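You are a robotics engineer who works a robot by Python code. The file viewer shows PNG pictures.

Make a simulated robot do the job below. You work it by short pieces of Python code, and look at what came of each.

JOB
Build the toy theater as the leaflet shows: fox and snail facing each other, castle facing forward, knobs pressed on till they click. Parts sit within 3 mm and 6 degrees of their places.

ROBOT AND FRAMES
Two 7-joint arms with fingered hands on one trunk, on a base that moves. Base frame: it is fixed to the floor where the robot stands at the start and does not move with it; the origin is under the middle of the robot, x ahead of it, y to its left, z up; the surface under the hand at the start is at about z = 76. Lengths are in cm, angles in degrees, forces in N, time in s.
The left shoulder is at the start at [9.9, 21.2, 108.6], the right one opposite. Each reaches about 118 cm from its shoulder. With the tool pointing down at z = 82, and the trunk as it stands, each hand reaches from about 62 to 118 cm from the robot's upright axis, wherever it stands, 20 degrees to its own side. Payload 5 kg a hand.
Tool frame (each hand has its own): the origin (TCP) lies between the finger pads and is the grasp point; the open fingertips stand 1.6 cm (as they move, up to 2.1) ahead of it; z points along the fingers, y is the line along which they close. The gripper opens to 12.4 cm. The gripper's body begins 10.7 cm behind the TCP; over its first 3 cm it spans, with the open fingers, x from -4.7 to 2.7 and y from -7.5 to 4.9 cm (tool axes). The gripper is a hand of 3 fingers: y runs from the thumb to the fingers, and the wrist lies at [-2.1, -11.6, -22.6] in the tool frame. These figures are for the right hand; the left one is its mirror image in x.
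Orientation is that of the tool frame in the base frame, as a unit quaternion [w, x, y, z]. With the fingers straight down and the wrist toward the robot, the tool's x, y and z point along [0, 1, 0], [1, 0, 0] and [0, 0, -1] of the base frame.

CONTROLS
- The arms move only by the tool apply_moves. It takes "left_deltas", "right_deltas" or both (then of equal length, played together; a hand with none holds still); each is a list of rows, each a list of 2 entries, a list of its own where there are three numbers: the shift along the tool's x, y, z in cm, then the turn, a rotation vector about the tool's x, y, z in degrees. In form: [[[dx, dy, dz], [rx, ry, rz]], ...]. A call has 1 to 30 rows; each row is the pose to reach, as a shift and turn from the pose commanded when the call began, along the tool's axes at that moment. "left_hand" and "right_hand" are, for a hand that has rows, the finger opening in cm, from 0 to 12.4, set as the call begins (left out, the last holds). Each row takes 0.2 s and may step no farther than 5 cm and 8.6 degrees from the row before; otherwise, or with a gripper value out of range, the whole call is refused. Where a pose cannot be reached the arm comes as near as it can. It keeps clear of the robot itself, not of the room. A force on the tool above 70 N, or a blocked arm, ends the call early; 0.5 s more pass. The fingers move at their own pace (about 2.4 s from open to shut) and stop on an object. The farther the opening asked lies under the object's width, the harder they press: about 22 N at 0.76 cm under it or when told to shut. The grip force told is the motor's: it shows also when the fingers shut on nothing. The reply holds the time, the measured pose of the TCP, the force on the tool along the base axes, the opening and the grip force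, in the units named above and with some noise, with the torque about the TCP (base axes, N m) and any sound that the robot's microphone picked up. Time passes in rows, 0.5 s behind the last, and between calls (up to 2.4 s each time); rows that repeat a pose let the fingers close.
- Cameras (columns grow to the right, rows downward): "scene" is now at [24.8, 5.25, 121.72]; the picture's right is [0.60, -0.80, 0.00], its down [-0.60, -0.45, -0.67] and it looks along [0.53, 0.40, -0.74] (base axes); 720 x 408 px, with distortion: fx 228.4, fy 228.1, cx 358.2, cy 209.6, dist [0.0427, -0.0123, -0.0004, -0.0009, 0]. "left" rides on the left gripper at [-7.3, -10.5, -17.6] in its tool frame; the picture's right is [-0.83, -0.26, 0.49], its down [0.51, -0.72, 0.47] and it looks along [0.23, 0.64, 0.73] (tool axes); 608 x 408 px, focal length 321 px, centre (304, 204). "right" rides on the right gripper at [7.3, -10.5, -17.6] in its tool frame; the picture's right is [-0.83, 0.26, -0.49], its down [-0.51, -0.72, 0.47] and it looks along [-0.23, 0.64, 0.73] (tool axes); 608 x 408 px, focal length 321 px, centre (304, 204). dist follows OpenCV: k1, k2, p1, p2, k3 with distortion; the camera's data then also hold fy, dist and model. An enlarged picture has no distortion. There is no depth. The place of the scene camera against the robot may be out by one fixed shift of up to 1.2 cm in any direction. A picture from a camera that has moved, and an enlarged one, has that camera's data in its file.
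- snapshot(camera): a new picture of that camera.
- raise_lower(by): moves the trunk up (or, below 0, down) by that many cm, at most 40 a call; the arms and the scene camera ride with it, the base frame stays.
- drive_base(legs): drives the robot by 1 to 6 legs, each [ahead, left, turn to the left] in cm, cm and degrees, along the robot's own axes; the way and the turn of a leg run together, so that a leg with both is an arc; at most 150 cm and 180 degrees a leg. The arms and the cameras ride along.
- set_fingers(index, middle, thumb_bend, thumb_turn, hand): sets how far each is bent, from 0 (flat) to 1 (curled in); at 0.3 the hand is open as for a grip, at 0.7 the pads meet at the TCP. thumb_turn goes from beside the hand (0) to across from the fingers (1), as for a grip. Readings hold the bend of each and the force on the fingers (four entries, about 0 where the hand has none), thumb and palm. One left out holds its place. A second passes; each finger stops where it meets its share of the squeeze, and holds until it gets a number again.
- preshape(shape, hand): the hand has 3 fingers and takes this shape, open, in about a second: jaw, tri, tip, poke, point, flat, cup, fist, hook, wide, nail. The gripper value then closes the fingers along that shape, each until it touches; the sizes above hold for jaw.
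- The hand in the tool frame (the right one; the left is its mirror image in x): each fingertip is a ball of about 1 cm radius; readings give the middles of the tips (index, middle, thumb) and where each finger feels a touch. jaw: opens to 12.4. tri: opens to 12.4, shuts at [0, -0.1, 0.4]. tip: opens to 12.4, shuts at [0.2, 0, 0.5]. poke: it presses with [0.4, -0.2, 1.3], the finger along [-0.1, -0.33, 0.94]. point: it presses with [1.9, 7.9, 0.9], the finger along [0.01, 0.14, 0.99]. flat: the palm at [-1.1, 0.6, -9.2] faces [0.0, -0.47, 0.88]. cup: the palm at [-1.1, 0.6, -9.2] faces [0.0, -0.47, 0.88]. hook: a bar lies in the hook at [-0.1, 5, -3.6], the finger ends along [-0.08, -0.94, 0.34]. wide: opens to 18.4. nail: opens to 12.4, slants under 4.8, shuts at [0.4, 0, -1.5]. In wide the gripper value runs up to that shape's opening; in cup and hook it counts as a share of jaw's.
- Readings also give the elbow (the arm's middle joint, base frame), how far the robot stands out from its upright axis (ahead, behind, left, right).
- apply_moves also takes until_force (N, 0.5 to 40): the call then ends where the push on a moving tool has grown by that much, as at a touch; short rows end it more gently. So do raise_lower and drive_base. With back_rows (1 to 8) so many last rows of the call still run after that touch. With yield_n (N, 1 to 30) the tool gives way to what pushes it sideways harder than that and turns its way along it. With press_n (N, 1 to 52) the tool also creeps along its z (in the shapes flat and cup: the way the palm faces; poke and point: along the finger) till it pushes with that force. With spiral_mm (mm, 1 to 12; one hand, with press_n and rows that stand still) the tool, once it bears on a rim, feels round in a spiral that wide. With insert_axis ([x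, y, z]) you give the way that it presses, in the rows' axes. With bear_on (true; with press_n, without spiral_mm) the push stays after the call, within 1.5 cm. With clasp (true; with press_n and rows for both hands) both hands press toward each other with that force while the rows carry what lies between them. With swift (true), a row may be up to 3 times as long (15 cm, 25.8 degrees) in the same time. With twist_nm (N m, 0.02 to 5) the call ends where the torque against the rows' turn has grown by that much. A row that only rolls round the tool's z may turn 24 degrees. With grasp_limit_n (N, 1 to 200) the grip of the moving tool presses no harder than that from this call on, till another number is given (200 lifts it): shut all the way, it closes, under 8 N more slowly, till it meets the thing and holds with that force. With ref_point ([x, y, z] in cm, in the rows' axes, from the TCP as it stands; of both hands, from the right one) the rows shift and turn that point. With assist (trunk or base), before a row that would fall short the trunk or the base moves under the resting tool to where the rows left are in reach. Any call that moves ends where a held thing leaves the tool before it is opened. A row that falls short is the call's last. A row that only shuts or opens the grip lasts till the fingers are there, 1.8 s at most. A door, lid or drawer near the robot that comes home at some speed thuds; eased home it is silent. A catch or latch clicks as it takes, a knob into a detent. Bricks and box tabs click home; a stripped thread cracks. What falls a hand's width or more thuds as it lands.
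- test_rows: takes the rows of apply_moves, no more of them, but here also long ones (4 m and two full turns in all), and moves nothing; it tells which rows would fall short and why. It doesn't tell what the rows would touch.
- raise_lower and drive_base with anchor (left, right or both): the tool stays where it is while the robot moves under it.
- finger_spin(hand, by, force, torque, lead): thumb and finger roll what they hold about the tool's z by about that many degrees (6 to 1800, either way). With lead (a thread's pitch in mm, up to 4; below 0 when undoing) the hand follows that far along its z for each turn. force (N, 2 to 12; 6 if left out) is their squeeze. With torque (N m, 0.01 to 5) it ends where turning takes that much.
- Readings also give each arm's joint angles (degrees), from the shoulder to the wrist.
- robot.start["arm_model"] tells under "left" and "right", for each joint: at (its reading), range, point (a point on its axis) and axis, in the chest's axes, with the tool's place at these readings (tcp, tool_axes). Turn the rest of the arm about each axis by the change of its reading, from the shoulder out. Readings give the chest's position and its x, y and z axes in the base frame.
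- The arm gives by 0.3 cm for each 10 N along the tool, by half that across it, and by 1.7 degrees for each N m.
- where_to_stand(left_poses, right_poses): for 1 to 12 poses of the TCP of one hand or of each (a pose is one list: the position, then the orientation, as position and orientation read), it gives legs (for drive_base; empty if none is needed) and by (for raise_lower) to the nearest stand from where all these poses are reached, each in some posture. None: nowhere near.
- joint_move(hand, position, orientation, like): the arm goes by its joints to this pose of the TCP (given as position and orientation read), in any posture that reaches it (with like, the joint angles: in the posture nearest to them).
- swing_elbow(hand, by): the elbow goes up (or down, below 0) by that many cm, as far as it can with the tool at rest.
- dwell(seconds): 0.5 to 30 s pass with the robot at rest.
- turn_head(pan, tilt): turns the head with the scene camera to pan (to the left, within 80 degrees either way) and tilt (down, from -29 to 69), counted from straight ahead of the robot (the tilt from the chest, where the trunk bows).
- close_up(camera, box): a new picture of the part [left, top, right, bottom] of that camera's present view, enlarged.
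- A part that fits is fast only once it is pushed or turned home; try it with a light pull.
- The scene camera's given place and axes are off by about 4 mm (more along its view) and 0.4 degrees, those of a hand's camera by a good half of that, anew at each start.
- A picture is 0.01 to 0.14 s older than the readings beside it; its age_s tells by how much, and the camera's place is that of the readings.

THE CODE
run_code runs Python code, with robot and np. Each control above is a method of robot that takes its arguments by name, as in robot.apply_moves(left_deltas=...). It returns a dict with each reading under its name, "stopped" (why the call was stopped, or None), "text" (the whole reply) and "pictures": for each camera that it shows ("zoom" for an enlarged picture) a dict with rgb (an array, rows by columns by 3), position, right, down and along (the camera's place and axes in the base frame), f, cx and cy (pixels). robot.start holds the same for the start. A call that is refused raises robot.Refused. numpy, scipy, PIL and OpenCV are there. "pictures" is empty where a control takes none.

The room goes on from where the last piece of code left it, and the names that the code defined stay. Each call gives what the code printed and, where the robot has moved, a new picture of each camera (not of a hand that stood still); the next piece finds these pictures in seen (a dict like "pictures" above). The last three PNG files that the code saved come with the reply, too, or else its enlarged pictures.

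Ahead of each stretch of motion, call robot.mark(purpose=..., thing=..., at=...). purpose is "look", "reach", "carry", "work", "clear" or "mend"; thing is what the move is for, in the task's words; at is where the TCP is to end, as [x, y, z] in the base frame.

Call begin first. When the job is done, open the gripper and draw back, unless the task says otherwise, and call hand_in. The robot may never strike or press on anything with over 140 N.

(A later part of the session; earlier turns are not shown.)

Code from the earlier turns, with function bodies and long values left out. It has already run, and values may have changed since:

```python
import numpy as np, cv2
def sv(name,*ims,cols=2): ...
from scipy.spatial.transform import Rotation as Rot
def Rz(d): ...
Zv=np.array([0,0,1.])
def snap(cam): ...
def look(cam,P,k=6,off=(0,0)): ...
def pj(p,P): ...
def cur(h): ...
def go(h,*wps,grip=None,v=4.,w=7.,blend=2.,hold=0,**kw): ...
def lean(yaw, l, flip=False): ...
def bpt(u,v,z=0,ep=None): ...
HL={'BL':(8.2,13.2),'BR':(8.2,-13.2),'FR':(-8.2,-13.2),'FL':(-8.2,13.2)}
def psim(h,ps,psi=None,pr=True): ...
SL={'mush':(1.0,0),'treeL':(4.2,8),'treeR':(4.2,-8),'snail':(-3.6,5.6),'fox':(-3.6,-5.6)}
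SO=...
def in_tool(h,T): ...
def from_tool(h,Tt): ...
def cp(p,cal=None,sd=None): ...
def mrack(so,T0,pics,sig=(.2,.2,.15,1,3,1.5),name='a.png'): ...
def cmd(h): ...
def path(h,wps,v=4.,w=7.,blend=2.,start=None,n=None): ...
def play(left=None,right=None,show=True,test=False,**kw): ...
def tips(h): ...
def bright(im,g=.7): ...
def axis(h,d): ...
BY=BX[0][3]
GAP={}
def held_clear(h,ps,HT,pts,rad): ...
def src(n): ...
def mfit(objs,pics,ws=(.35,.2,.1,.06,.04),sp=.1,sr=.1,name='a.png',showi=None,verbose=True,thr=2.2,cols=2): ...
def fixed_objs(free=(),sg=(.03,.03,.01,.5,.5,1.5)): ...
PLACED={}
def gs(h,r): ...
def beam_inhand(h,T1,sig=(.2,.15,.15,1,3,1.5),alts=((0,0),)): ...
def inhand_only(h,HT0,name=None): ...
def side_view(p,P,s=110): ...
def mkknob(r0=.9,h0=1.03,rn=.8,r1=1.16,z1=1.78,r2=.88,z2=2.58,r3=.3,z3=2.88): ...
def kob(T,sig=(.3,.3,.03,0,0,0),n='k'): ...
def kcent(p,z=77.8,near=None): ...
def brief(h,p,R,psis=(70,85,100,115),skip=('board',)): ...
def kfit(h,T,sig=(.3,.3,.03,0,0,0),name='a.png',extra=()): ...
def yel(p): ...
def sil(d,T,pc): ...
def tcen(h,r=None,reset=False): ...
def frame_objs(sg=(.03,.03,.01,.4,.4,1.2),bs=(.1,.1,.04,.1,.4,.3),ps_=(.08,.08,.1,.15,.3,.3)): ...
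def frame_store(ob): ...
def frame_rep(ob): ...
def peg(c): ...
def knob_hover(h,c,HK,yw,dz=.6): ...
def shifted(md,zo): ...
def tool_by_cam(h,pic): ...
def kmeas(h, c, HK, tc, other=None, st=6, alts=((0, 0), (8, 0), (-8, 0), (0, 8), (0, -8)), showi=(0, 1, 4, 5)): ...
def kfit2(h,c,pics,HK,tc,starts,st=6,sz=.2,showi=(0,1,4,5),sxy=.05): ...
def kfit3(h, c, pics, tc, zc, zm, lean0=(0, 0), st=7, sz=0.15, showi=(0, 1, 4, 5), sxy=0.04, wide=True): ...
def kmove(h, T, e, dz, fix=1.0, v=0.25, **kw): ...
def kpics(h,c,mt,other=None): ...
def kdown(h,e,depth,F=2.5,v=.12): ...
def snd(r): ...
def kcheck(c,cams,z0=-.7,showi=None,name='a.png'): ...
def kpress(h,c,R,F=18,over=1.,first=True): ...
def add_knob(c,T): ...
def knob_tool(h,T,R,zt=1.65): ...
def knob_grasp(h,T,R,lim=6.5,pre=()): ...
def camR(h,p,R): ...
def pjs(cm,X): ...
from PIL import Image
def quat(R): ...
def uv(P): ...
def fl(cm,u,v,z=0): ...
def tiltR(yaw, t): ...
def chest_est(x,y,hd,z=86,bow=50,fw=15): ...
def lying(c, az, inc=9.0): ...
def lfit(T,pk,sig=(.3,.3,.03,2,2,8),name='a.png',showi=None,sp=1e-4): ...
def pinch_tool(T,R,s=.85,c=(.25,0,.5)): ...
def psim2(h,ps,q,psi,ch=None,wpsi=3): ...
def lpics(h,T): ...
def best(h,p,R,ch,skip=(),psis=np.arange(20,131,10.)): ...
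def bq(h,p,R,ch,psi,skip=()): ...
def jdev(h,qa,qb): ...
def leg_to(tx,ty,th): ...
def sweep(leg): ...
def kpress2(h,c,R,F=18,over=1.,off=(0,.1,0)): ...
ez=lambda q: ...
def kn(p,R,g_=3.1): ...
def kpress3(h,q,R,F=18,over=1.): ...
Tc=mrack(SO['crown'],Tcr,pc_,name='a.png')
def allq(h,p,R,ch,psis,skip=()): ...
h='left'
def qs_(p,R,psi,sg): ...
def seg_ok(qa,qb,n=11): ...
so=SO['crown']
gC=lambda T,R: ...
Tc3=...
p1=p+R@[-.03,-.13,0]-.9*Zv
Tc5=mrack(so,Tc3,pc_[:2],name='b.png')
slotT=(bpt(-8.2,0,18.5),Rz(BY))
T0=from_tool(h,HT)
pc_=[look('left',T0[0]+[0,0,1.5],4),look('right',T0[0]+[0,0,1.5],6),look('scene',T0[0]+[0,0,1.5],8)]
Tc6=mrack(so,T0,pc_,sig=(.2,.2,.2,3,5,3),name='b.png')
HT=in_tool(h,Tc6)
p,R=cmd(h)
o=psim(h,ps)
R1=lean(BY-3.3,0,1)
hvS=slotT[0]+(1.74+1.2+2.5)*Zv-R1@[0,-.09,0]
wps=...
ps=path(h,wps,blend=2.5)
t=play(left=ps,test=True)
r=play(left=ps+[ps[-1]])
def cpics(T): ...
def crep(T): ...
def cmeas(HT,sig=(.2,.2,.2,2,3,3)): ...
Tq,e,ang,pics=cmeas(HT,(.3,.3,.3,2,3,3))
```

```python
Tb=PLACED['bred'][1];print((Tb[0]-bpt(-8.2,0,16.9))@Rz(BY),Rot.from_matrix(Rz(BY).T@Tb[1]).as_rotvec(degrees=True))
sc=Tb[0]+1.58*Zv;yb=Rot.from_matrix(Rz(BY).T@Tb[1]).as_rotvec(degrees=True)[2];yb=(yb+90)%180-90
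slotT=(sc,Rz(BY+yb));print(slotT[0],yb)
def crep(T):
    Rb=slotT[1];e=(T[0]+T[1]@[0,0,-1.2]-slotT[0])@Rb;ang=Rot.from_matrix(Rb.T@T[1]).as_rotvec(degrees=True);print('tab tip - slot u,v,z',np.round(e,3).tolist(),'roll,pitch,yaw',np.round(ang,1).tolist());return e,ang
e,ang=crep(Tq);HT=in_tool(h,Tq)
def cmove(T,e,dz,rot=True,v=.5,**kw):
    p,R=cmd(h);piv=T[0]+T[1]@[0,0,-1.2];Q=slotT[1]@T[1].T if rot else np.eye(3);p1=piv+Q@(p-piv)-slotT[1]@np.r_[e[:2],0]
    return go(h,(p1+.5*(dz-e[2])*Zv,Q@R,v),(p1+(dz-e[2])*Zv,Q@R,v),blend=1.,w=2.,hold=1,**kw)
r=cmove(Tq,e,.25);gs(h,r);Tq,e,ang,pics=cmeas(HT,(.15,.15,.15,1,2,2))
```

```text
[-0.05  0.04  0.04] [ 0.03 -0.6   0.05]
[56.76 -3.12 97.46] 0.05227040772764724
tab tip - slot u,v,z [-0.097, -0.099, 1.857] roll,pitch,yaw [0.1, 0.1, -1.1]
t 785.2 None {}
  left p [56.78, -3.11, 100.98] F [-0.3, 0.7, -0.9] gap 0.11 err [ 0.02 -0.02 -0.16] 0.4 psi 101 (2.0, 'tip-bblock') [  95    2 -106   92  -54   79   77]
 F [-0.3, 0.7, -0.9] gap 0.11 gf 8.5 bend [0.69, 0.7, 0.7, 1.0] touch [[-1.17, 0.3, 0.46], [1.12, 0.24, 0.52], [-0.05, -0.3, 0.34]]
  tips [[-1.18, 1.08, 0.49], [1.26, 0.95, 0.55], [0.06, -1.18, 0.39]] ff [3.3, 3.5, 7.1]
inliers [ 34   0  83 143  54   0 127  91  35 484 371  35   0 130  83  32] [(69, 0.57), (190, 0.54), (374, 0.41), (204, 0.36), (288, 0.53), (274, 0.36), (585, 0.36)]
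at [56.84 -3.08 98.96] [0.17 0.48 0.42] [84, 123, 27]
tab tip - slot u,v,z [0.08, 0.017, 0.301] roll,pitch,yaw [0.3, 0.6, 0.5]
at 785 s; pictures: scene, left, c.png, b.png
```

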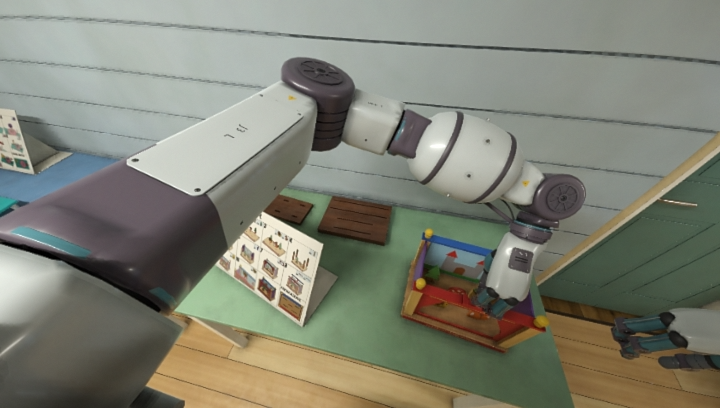

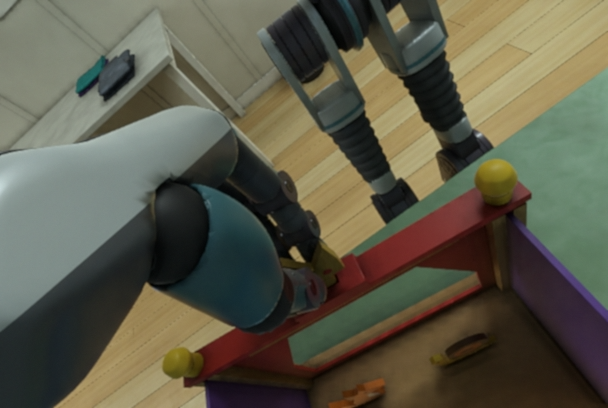

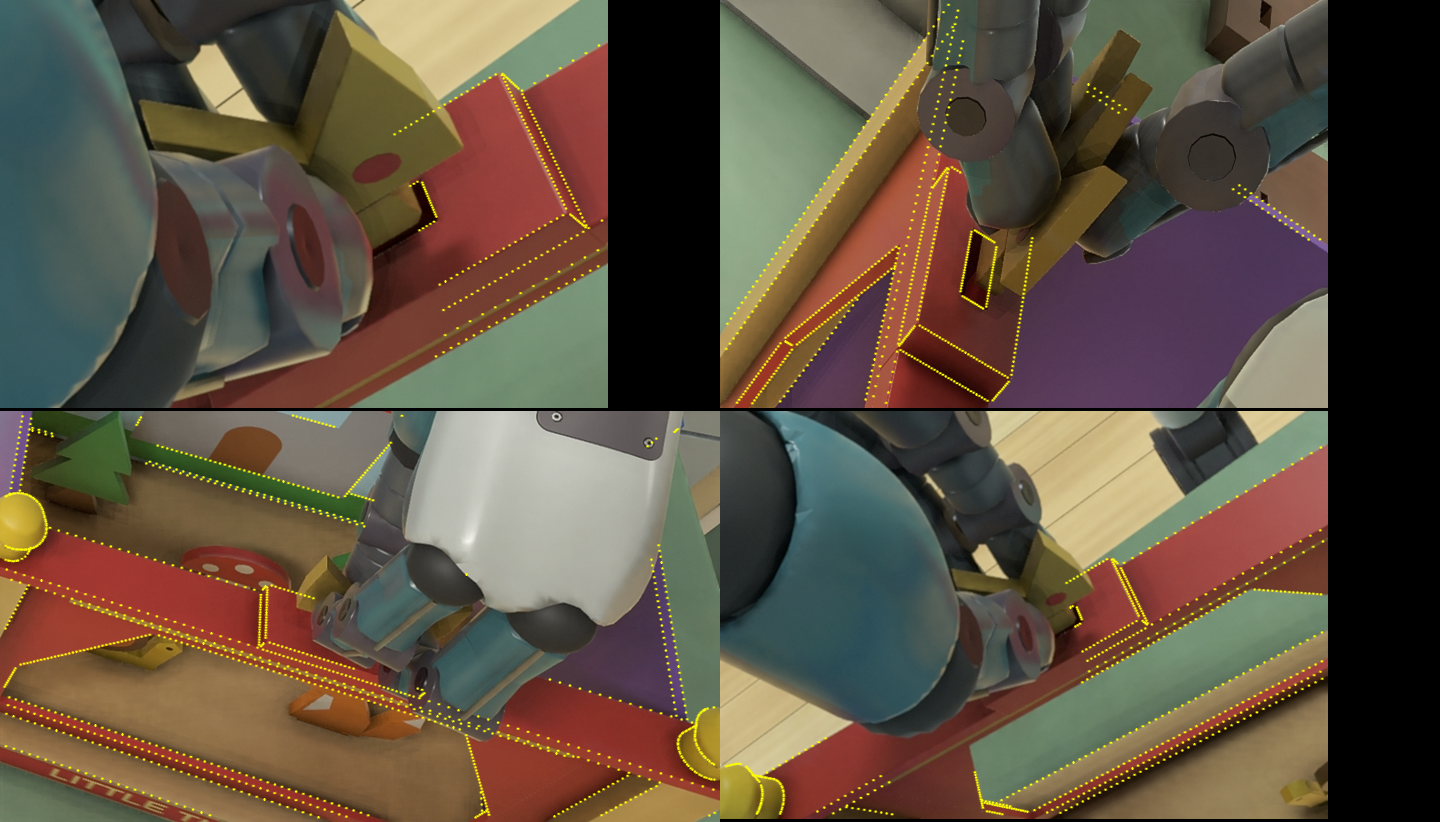

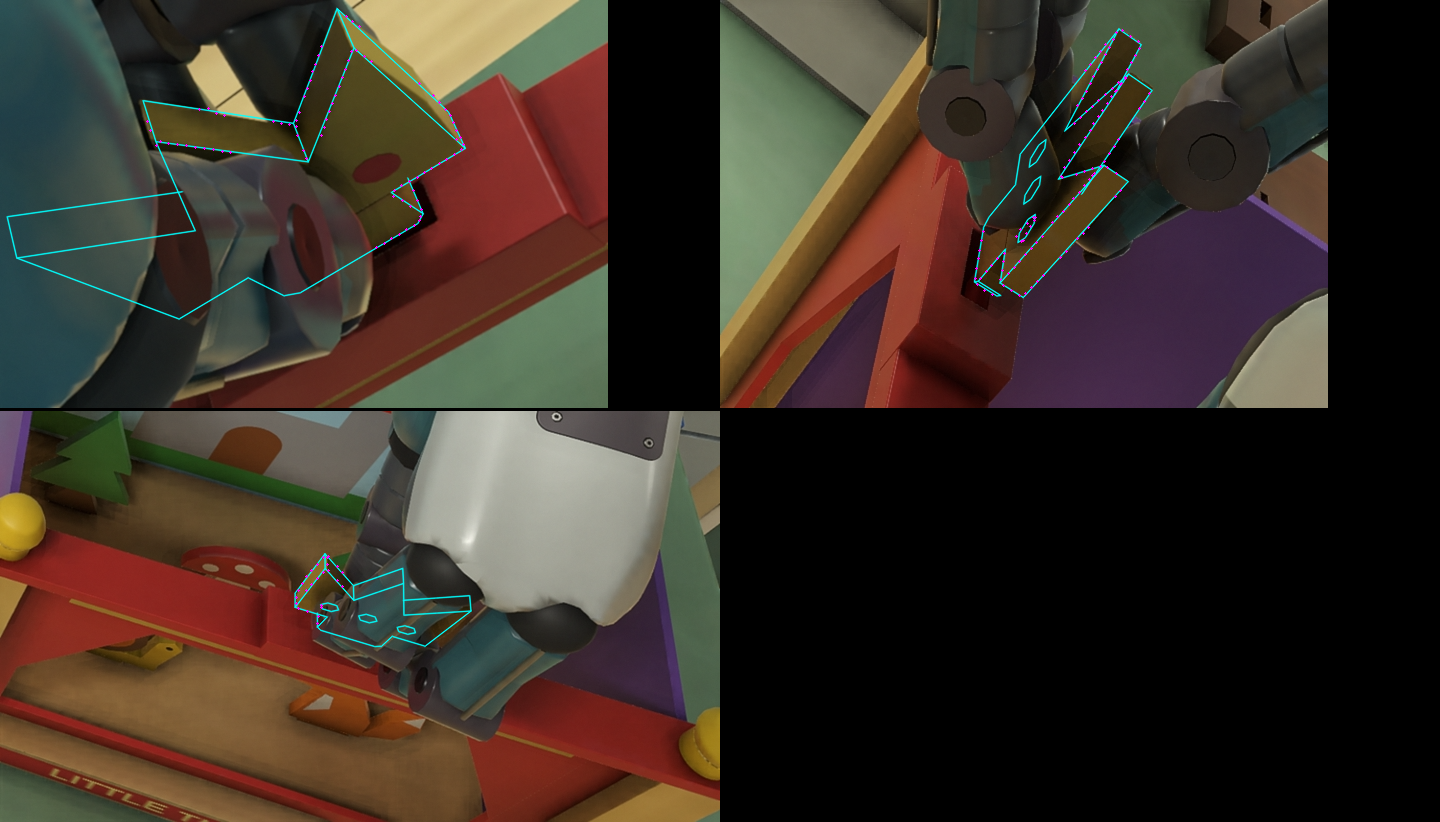

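```python
HT=in_tool(h,Tq);p,R=cmd(h);p1=p-slotT[1]@np.r_[e[:2],e[2]-.1]
r=play(left=[(p1,R)]*2);Tq,e,ang,pics=cmeas(HT,(.1,.1,.1,1,1.5,1.5))
if abs(e[0])<.045 and abs(e[1])<.1:
    HT=in_tool(h,Tq);p,R=cmd(h);p1=p-slotT[1]@np.r_[e[:2],0]
    r=go(h,(p1-.05*Zv,R,.1),(p1-.5*Zv,R,.12),(p1-(e[2]+1.25)*Zv,R,.2),blend=.5,until_force=2.5);gs(h,r);snd(r);Tq,e,ang,pics=cmeas(HT,(.1,.1,.2,1,2,1.5))
```

```text
t 785.7 None {}
  left p [56.83, -3.13, 100.59] F [-0.5, 0.0, 0.9] gap 0.11 err [ 0.13  0.01 -0.29] 0.2 psi 101 (1.8, 'tip-bblock') [  94    2 -106   92  -54   79   77]
inliers [ 34   0  86 146  54   0 124  88  36 486 358  35   0 130  82  32] [(69, 0.62), (192, 0.44), (370, 0.42), (203, 0.34), (288, 0.53), (268, 0.4), (585, 0.37)]
at [56.74 -3.14 98.74] [-0.04  0.06  0.02] [84, 124, 28]
tab tip - slot u,v,z [-0.04, -0.015, 0.076] roll,pitch,yaw [0.2, 0.6, 0.5]
t 788.5 stopped in row 10 (left hand): the force on the tool changed by as much as was asked; the commanded pose now lies on the row's line, as far along as the tool got {}
  left p [56.77, -3.14, 99.69] F [0.7, -0.4, -0.2] gap 0.1 err [-0.01 -0.03  0.24] 0.1 psi 101 (0.9, 'tip-bblock') [  94    1 -107   92  -55   79   76]
 F [0.7, -0.4, -0.2] gap 0.1 gf 8.4 bend [0.7, 0.7, 0.7, 1.0] touch [[-1.27, 0.29, 0.48], [1.17, 0.2, 0.5], [-0.05, -0.29, 0.41]]
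  tips [[-1.18, 1.08, 0.49], [1.26, 0.95, 0.55], [0.06, -1.18, 0.39]] ff [3.3, 3.6, 6.9]
inliers [ 35   0  93 151  51   0 110  92  45 501 303  36   1 127  91  33] [(57, 0.69), (177, 0.39), (384, 0.39), (192, 0.35), (303, 0.53), (255, 0.37), (575, 0.37)]
at [56.76 -3.12 97.77] [-0.06 -0.61  0.13] [81, 106, 30]
tab tip - slot u,v,z [-0.003, -0.002, -0.89] roll,pitch,yaw [0.2, 0.0, 0.6]
at 789 s; pictures: scene, left, c.png, b.png
```

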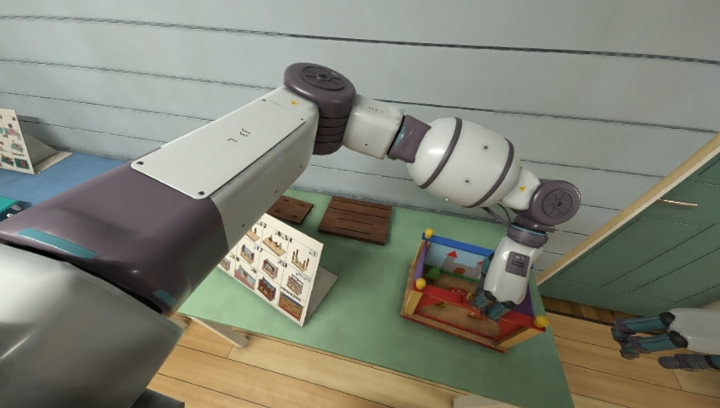

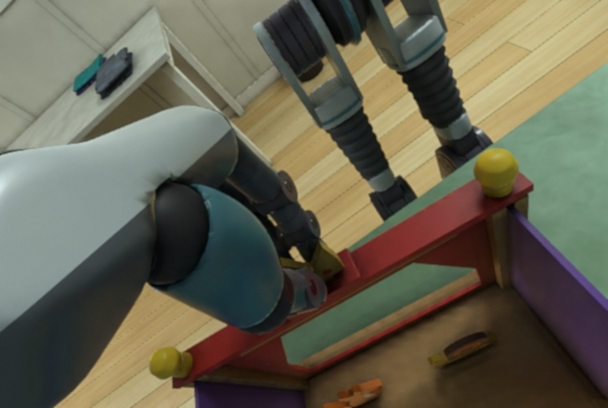

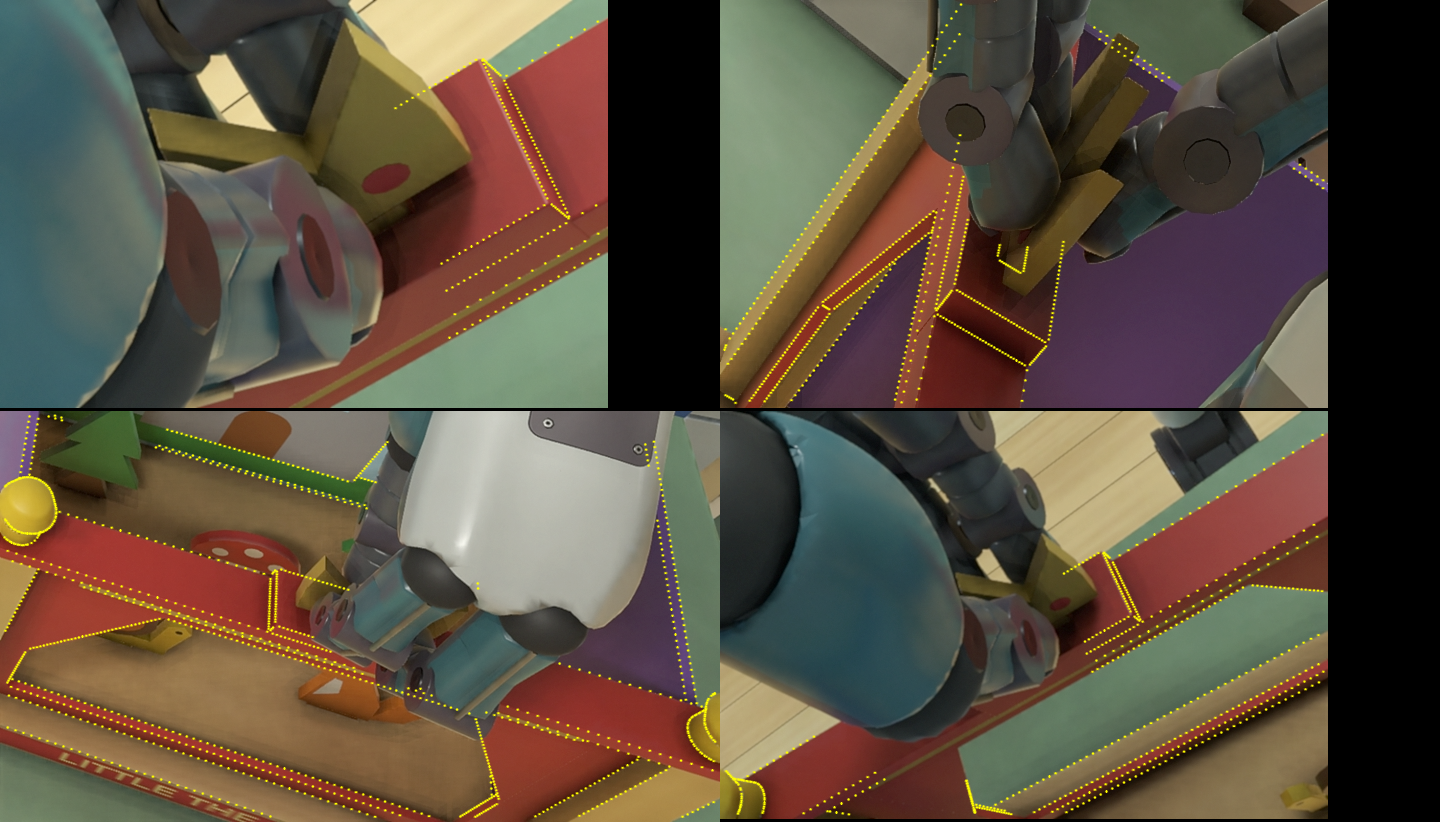

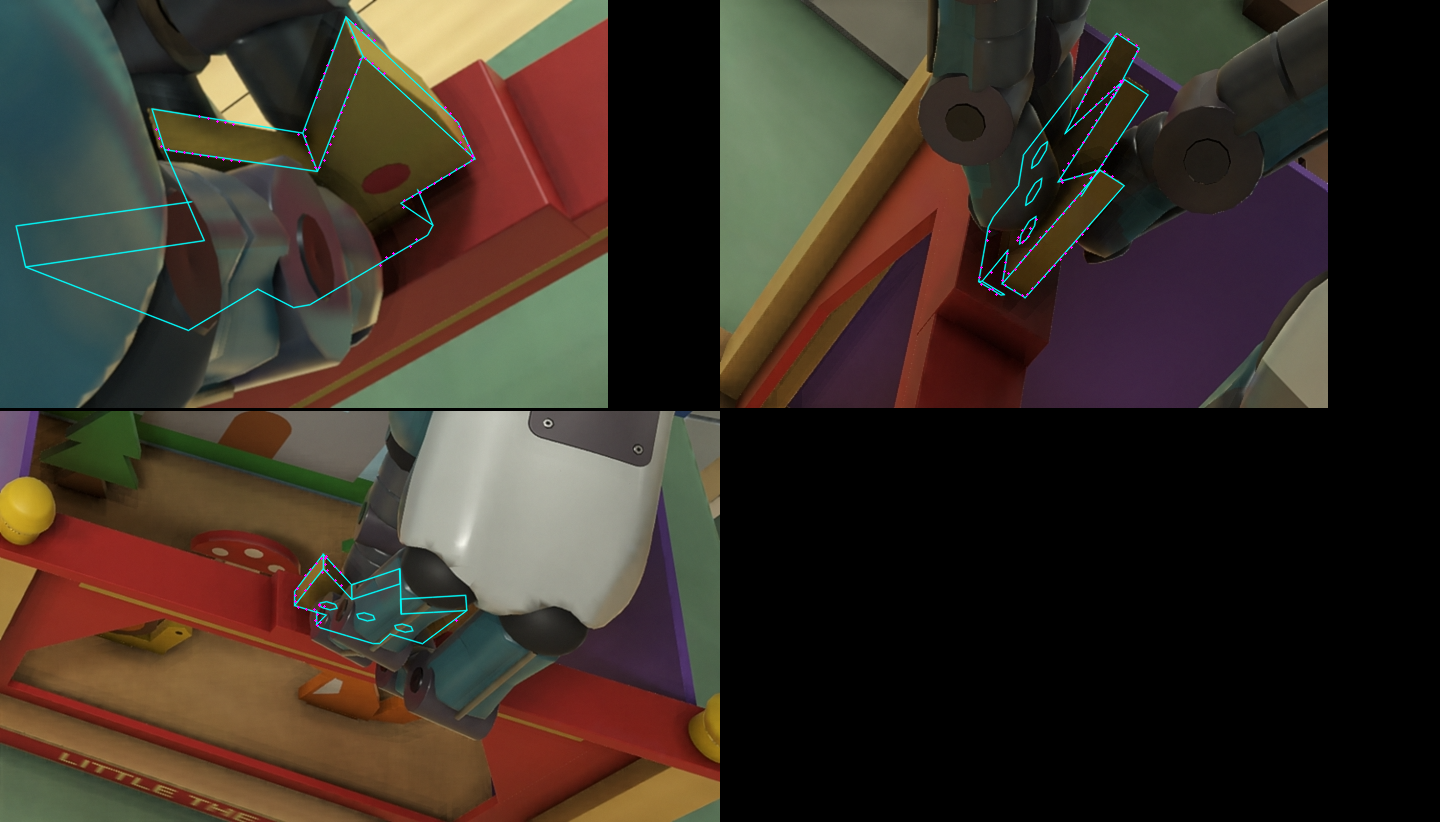

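```python
robot.mark(purpose='work',thing='press the crown home in its slot',at=list(np.round(cur(h)[0]-.3*Zv,1)))
HT=in_tool(h,Tq);p,R=cmd(h);r=play(left=[(p,R)]*7,press_n=4,insert_axis=axis(h,-Zv));gs(h,r);snd(r);Tq,e,ang,pics=cmeas(HT,(.1,.1,.2,1,2,1.5))
```

```text
t 790.1 None {'left_mean force': [0.1, 0.09, 0.7]}
  left p [56.79, -3.09, 99.39] F [0.5, 0.6, 4.5] gap 0.1 err [ 0.02  0.05 -0.3 ] 0.2 psi 101 (0.5, 'tip-bblock') [  94    1 -107   92  -55   79   76]
 F [0.5, 0.6, 4.5] gap 0.1 gf 8.0 bend [0.7, 0.7, 0.7, 1.0] touch [[-1.2, 0.29, 0.52], [1.17, 0.21, 0.57], [0.01, -0.42, 0.33]]
  tips [[-1.18, 1.08, 0.49], [1.26, 0.95, 0.55], [0.06, -1.18, 0.39]] ff [3.6, 4.1, 7.5]
inliers [ 35   0  94 153  51   0 105  92  51 516 301  36   4 114 108  33] [(57, 0.83), (186, 0.34), (396, 0.43), (198, 0.38), (305, 0.51), (252, 0.38), (579, 0.37)]
at [56.77 -3.01 97.46] [ 0.52 -0.21  0.33] [73, 106, 23]
tab tip - slot u,v,z [0.057, 0.109, -1.2] roll,pitch,yaw [0.6, -0.3, 0.8]
at 790 s; pictures: scene, left, c.png, b.png
```

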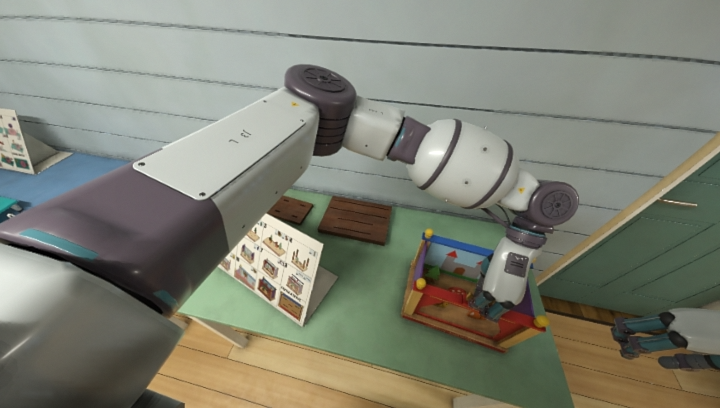

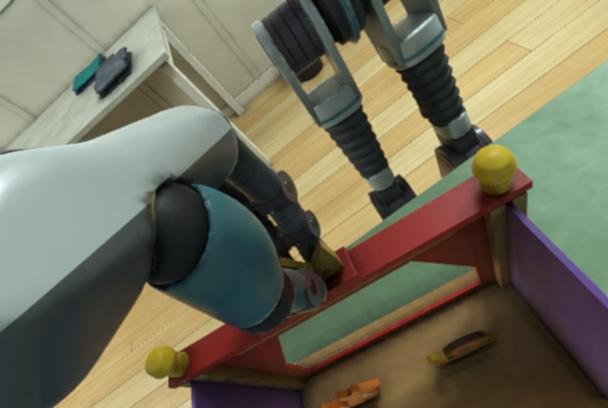

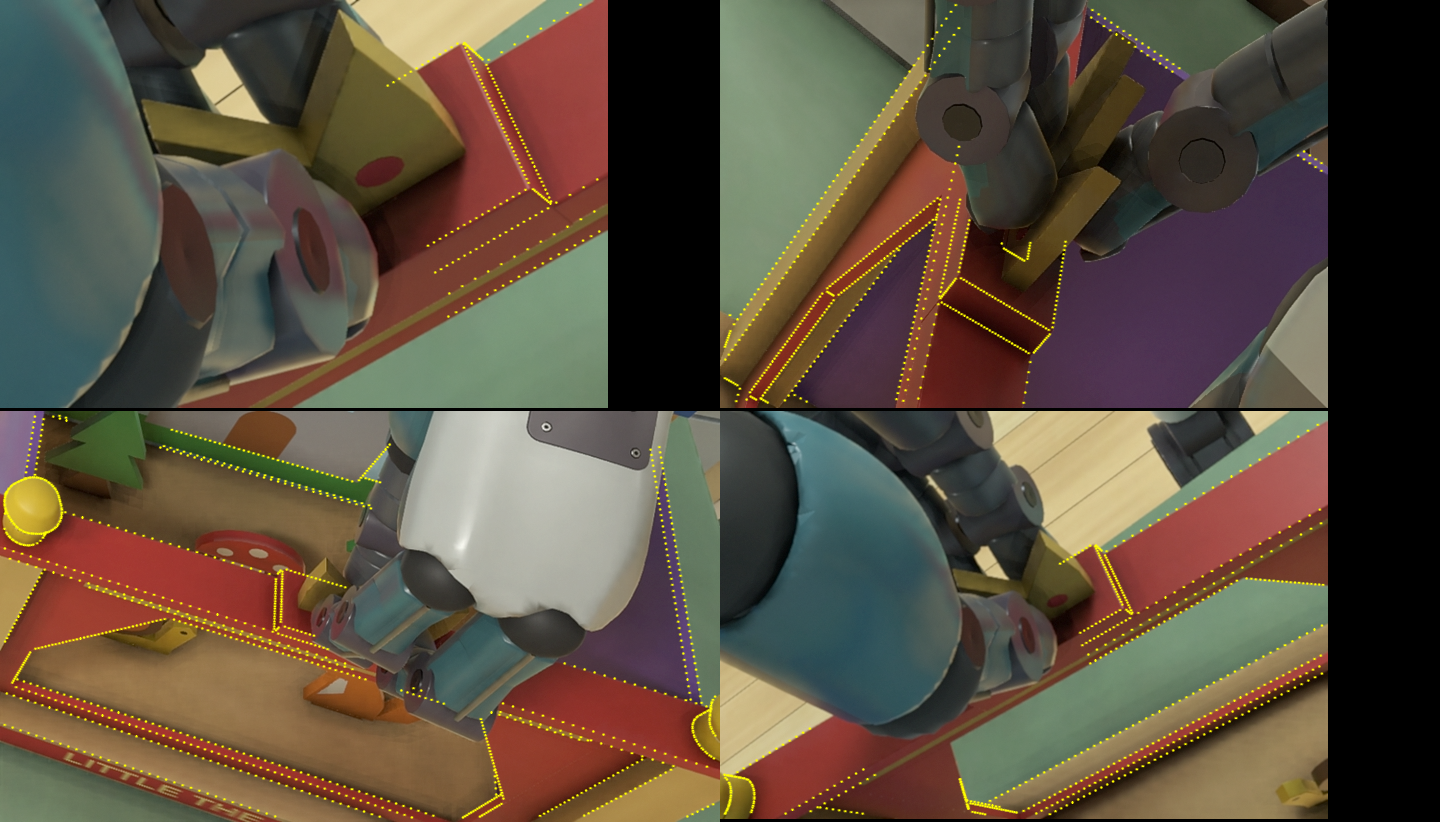

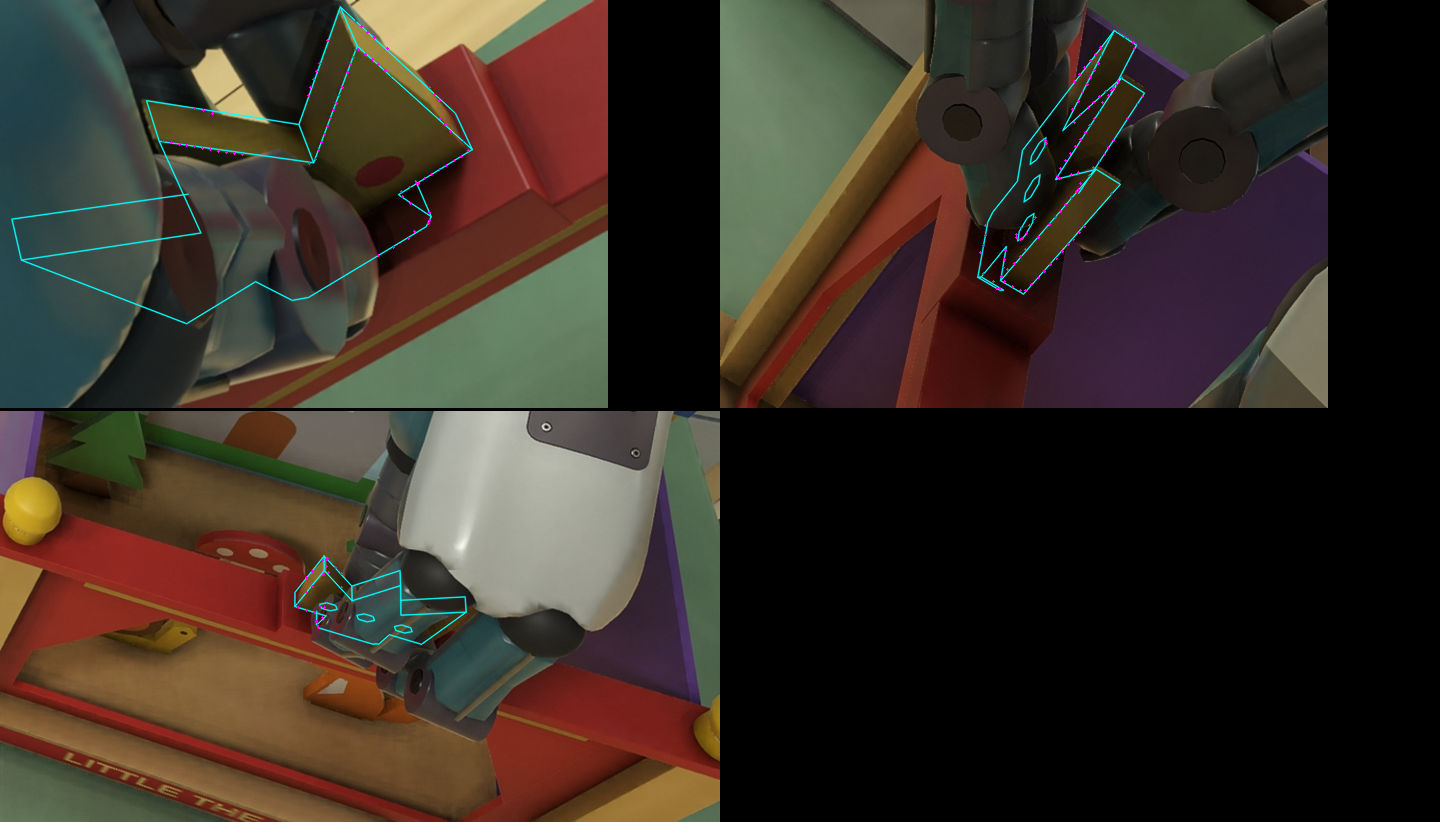

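```python
p,R=cmd(h);tpL=np.array([66.,30,108.]);RL=lean(45,0,1)
ps=[(p+.1*Zv,R),(p+.15*Zv,R),(p+.2*Zv,R)]+path(h,[(p+5.5*Zv,R,1.2),(p+[2,6,9],R,3.),(tpL,RL,3.5)],blend=2.,start=(p+.2*Zv,R));print(len(ps))
GAP['left']=6.;o=psim(h,ps[6:]);GAP.clear();t=play(left=ps,test=True);print(t)
cm=camR('left',tpL,RL);print([pjs(cm,X) for X in (bpt(-8.2,0,20),bpt(0,0,2),peg('FR'),peg('BL'))])
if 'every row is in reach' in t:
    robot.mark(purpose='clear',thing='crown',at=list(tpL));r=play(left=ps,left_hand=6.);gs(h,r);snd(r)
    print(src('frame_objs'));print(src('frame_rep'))
```

```text
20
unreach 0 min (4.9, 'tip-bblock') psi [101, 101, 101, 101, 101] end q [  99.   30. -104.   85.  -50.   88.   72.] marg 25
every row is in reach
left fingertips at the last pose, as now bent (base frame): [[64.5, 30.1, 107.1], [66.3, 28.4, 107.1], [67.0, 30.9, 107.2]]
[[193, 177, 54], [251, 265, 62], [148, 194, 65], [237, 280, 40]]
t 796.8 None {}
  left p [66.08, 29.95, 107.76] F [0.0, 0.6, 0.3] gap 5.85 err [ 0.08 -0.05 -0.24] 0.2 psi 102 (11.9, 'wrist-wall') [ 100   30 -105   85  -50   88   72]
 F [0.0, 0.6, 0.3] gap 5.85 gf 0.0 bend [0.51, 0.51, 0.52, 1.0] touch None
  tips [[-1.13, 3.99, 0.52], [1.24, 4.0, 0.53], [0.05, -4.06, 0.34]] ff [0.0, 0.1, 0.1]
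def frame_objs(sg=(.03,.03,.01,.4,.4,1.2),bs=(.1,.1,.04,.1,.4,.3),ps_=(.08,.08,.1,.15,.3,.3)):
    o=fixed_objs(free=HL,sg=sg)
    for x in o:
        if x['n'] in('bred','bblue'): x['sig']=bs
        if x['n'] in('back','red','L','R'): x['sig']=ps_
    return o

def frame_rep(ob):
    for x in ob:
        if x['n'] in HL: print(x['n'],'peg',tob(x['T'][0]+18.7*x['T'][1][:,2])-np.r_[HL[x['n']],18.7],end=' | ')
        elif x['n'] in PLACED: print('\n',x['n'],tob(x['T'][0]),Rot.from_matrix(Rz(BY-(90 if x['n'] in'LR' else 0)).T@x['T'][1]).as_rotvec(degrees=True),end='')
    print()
at 797 s; pictures: scene, right, left
```

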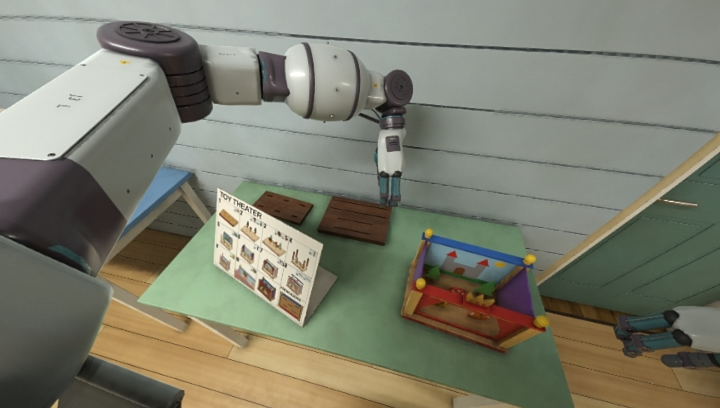

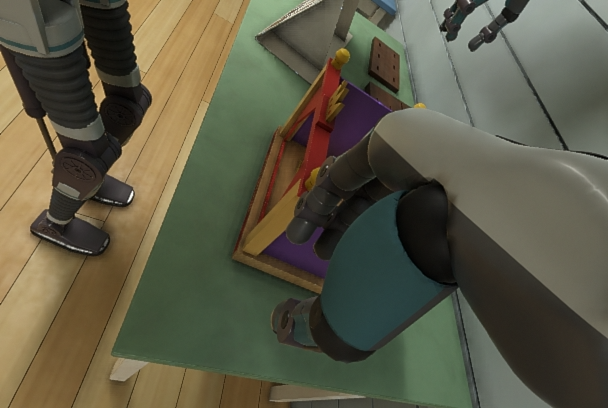

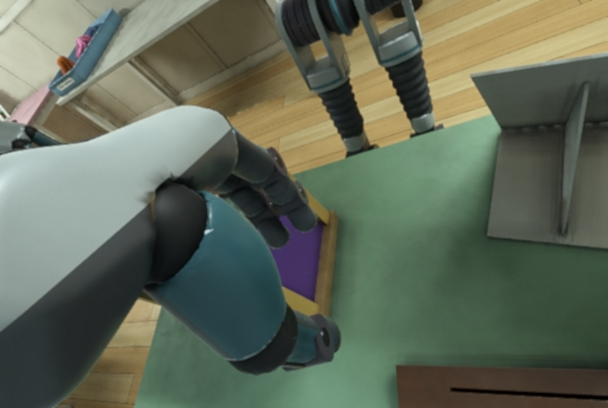

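```python
pics=[look('scene',bpt(0,0,12),3.2),look('scene',bpt(-8,0,16),6),look('scene',bpt(0,10,10),6),look('scene',bpt(0,-10,10),6),look('right',bpt(-8,0,19),6),look('right',bpt(-6,0,8),2.5),look('left',bpt(0,14,6),2.5)]
mfit(fixed_objs(),pics,ws=(.35,.25,.15,.08,.05),sp=.2,sr=.2,name=None,verbose=False)
Tq=mrack(so,slotT,[pics[1],pics[4]],sig=(.1,.1,.15,2,3,2),name='b.png');crep(Tq)
ob=frame_objs();mfit(ob,pics,ws=(.15,.08,.05),sp=.2,sr=.2,name=None);frame_rep(ob)
for c in HL: kcheck(c,('scene',),z0=-1,name=None)
sv('a.png',pics[0],robot.close_up(camera='scene',box=[252,278,312,326])['pictures']['zoom'],look('scene',bpt(-3,0,3),7),pics[4]);print(list(SO.keys()),SL)
```

```text
at [56.77 -3.1  97.51] [ 0.53 -0.34  0.75] [114, 150]
tab tip - slot u,v,z [0.028, 0.02, -1.154] roll,pitch,yaw [0.5, -0.3, 0.8]
inliers [ 84  96  99 194  41   0 355 130 107 513 510  99  34 124  98  33] [(686, 0.37), (512, 0.26), (469, 0.3), (448, 0.28), (271, 0.31), (306, 0.3), (34, 0.26)]
BL peg [0.09 0.02 0.01] | BR peg [ 0.04 -0.05 -0.  ] | FR peg [-0.02 -0.03  0.  ] | FL peg [-0.    0.05 -0.  ] | 
 back [ 8.34 -0.09 -0.09] [-0.14 -0.54 -0.11]
 L [ 0.   13.25 -0.04] [0.11 0.1  0.05]
 R [  0.01 -13.27  -0.04] [ 0.02 -0.09 -0.17]
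 red [-8.18 -0.04 -0.1 ] [ 0.03 -0.16  0.27]
 bred [-8.24  0.03 16.94] [ 0.06 -0.14  0.16]
 bblue [ 8.25 -0.03 16.89] [ 0.03 -0.5  -0.  ]
 kBR [  8.26 -13.24  17.75] [ -0.36  -0.7  -18.55]
 kFR [ -8.24 -13.21  17.83] [ -0.02  -0.57 -18.55]
 kFL [-8.2  13.24 17.77] [  0.     0.   -18.55]
 kBL [ 8.27 13.24 17.76] [  0.     0.   -18.55]
inliers [79] [(53, 0.17), (31, 0.33)]
BL mouth-peg [0.015, -0.022, -0.947] lean [-1.41 -0.23]
inliers [89] [(60, 0.28), (36, 0.37)]
BR mouth-peg [0.005, -0.018, -0.874] lean [-1.4   0.89]
inliers [100] [(72, 0.28), (42, 0.41)]
FR mouth-peg [0.021, -0.024, -0.91] lean [-0.83  0.75]
inliers [89] [(61, 0.22), (35, 0.18)]
FL mouth-peg [-0.013, 0.026, -0.916] lean [ 0.49 -0.38]
['mush', 'tree', 'fox', 'snailF', 'snailB', 'crown', 'snail', 'post'] {'mush': (1.0, 0), 'treeL': (4.2, 8), 'treeR': (4.2, -8), 'snail': (-3.6, 5.6), 'fox': (-3.6, -5.6)}
at 797 s; pictures: b.png, a.png
```

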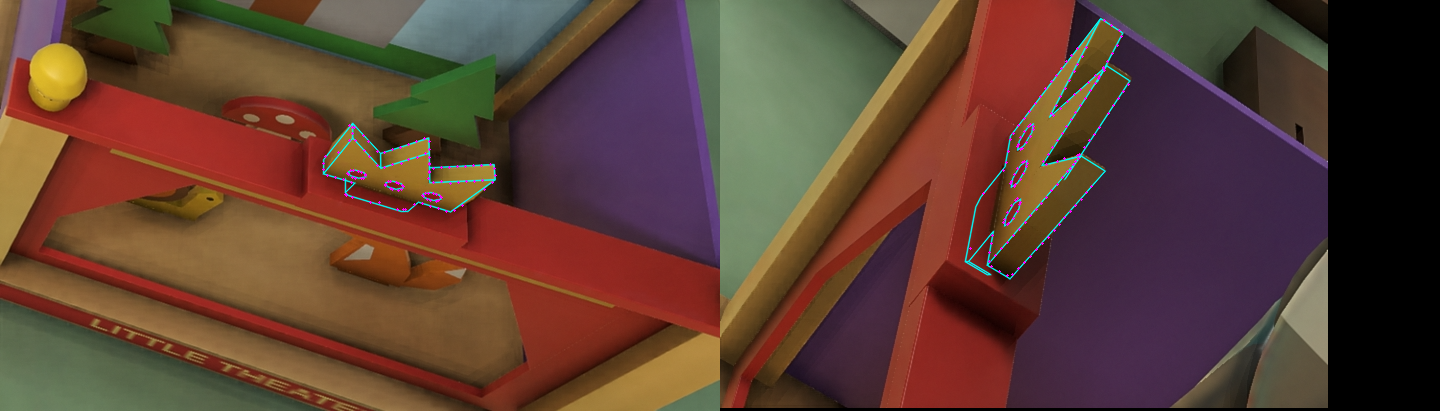

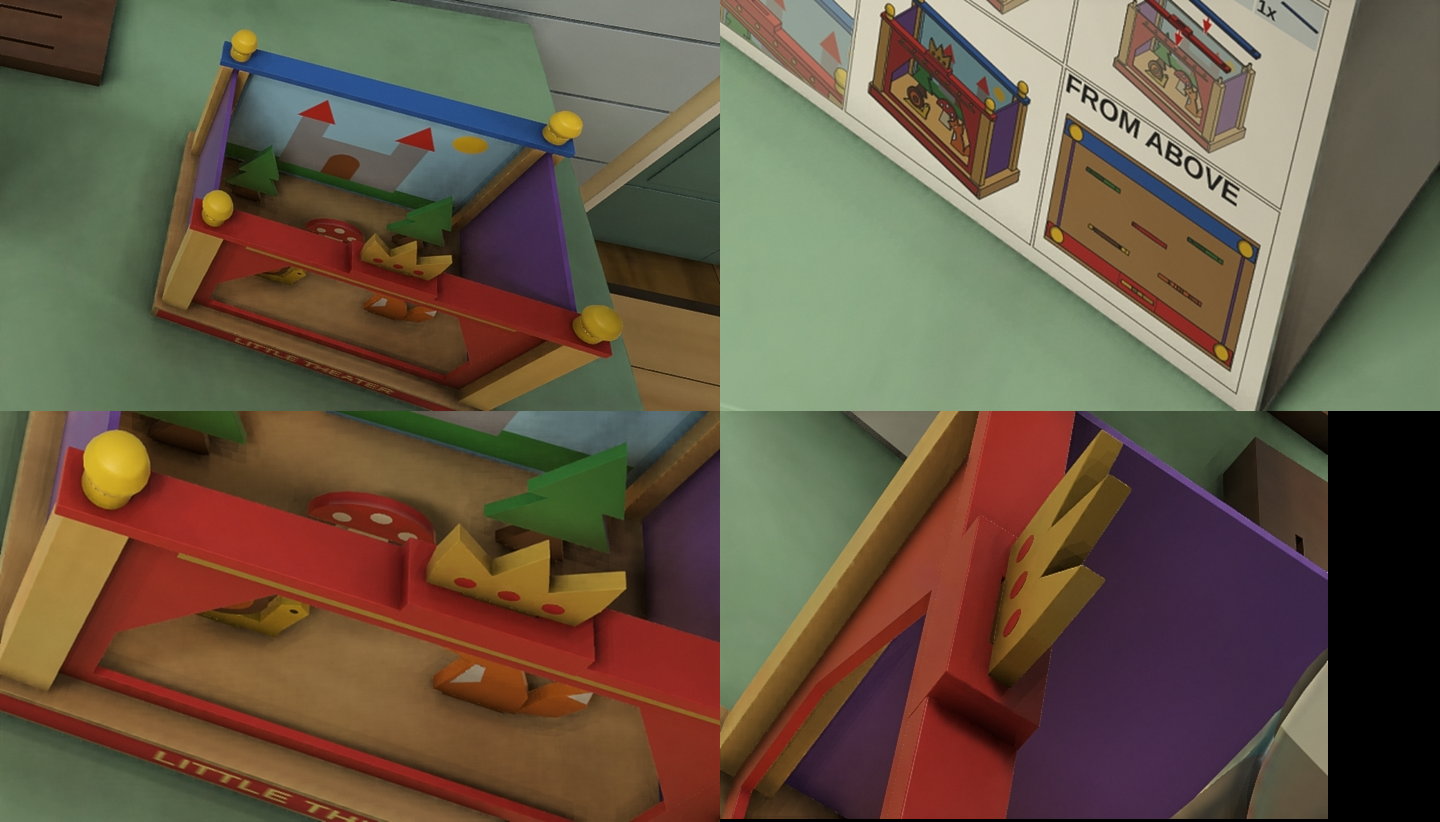

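```python
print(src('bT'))
pz=[look('scene',bpt(0,0,3),5.5)];mfit(fixed_objs(),pz+[pics[0]],ws=(.2,.1,.05),sp=.2,sr=.2,name=None,verbose=False)
im=cv2.resize(bright(pz[0]['rgb'],.8),None,fx=2,fy=2,interpolation=cv2.INTER_CUBIC);pc=cp(pz[0])
for nm,key in (('mush','mush'),('treeL','tree'),('treeR','tree'),('snail','snail'),('fox','fox')):
    T=(bpt(*SL[nm],0),Rz(BY));s_=SO[key];sg=s_.segs[s_.vis(T[1].T@(pc['position']-T[0]))]@T[1].T+T[0]
    for a_,b_ in (pj(pc,sg)*2+.5): cv2.line(im,tuple((a_*16).astype(int)),tuple((b_*16).astype(int)),(0,255,255),1,cv2.LINE_AA,4)
Image.fromarray(im).save('a.png')
```

```text
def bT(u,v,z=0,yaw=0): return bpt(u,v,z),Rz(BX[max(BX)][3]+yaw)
at 797 s; pictures: a.png
```

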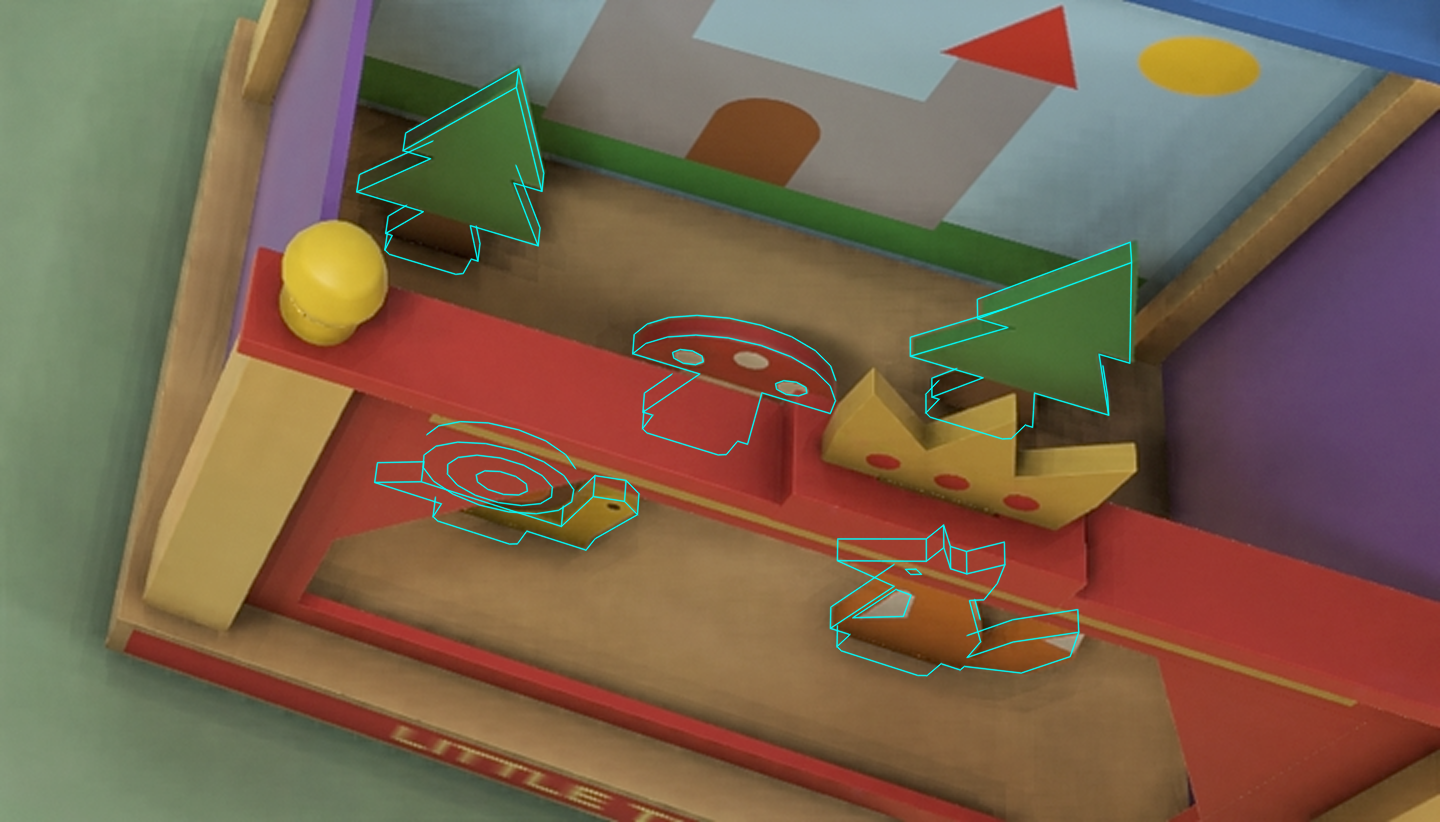

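Request:
hand_in()

```text
Handed in.
```

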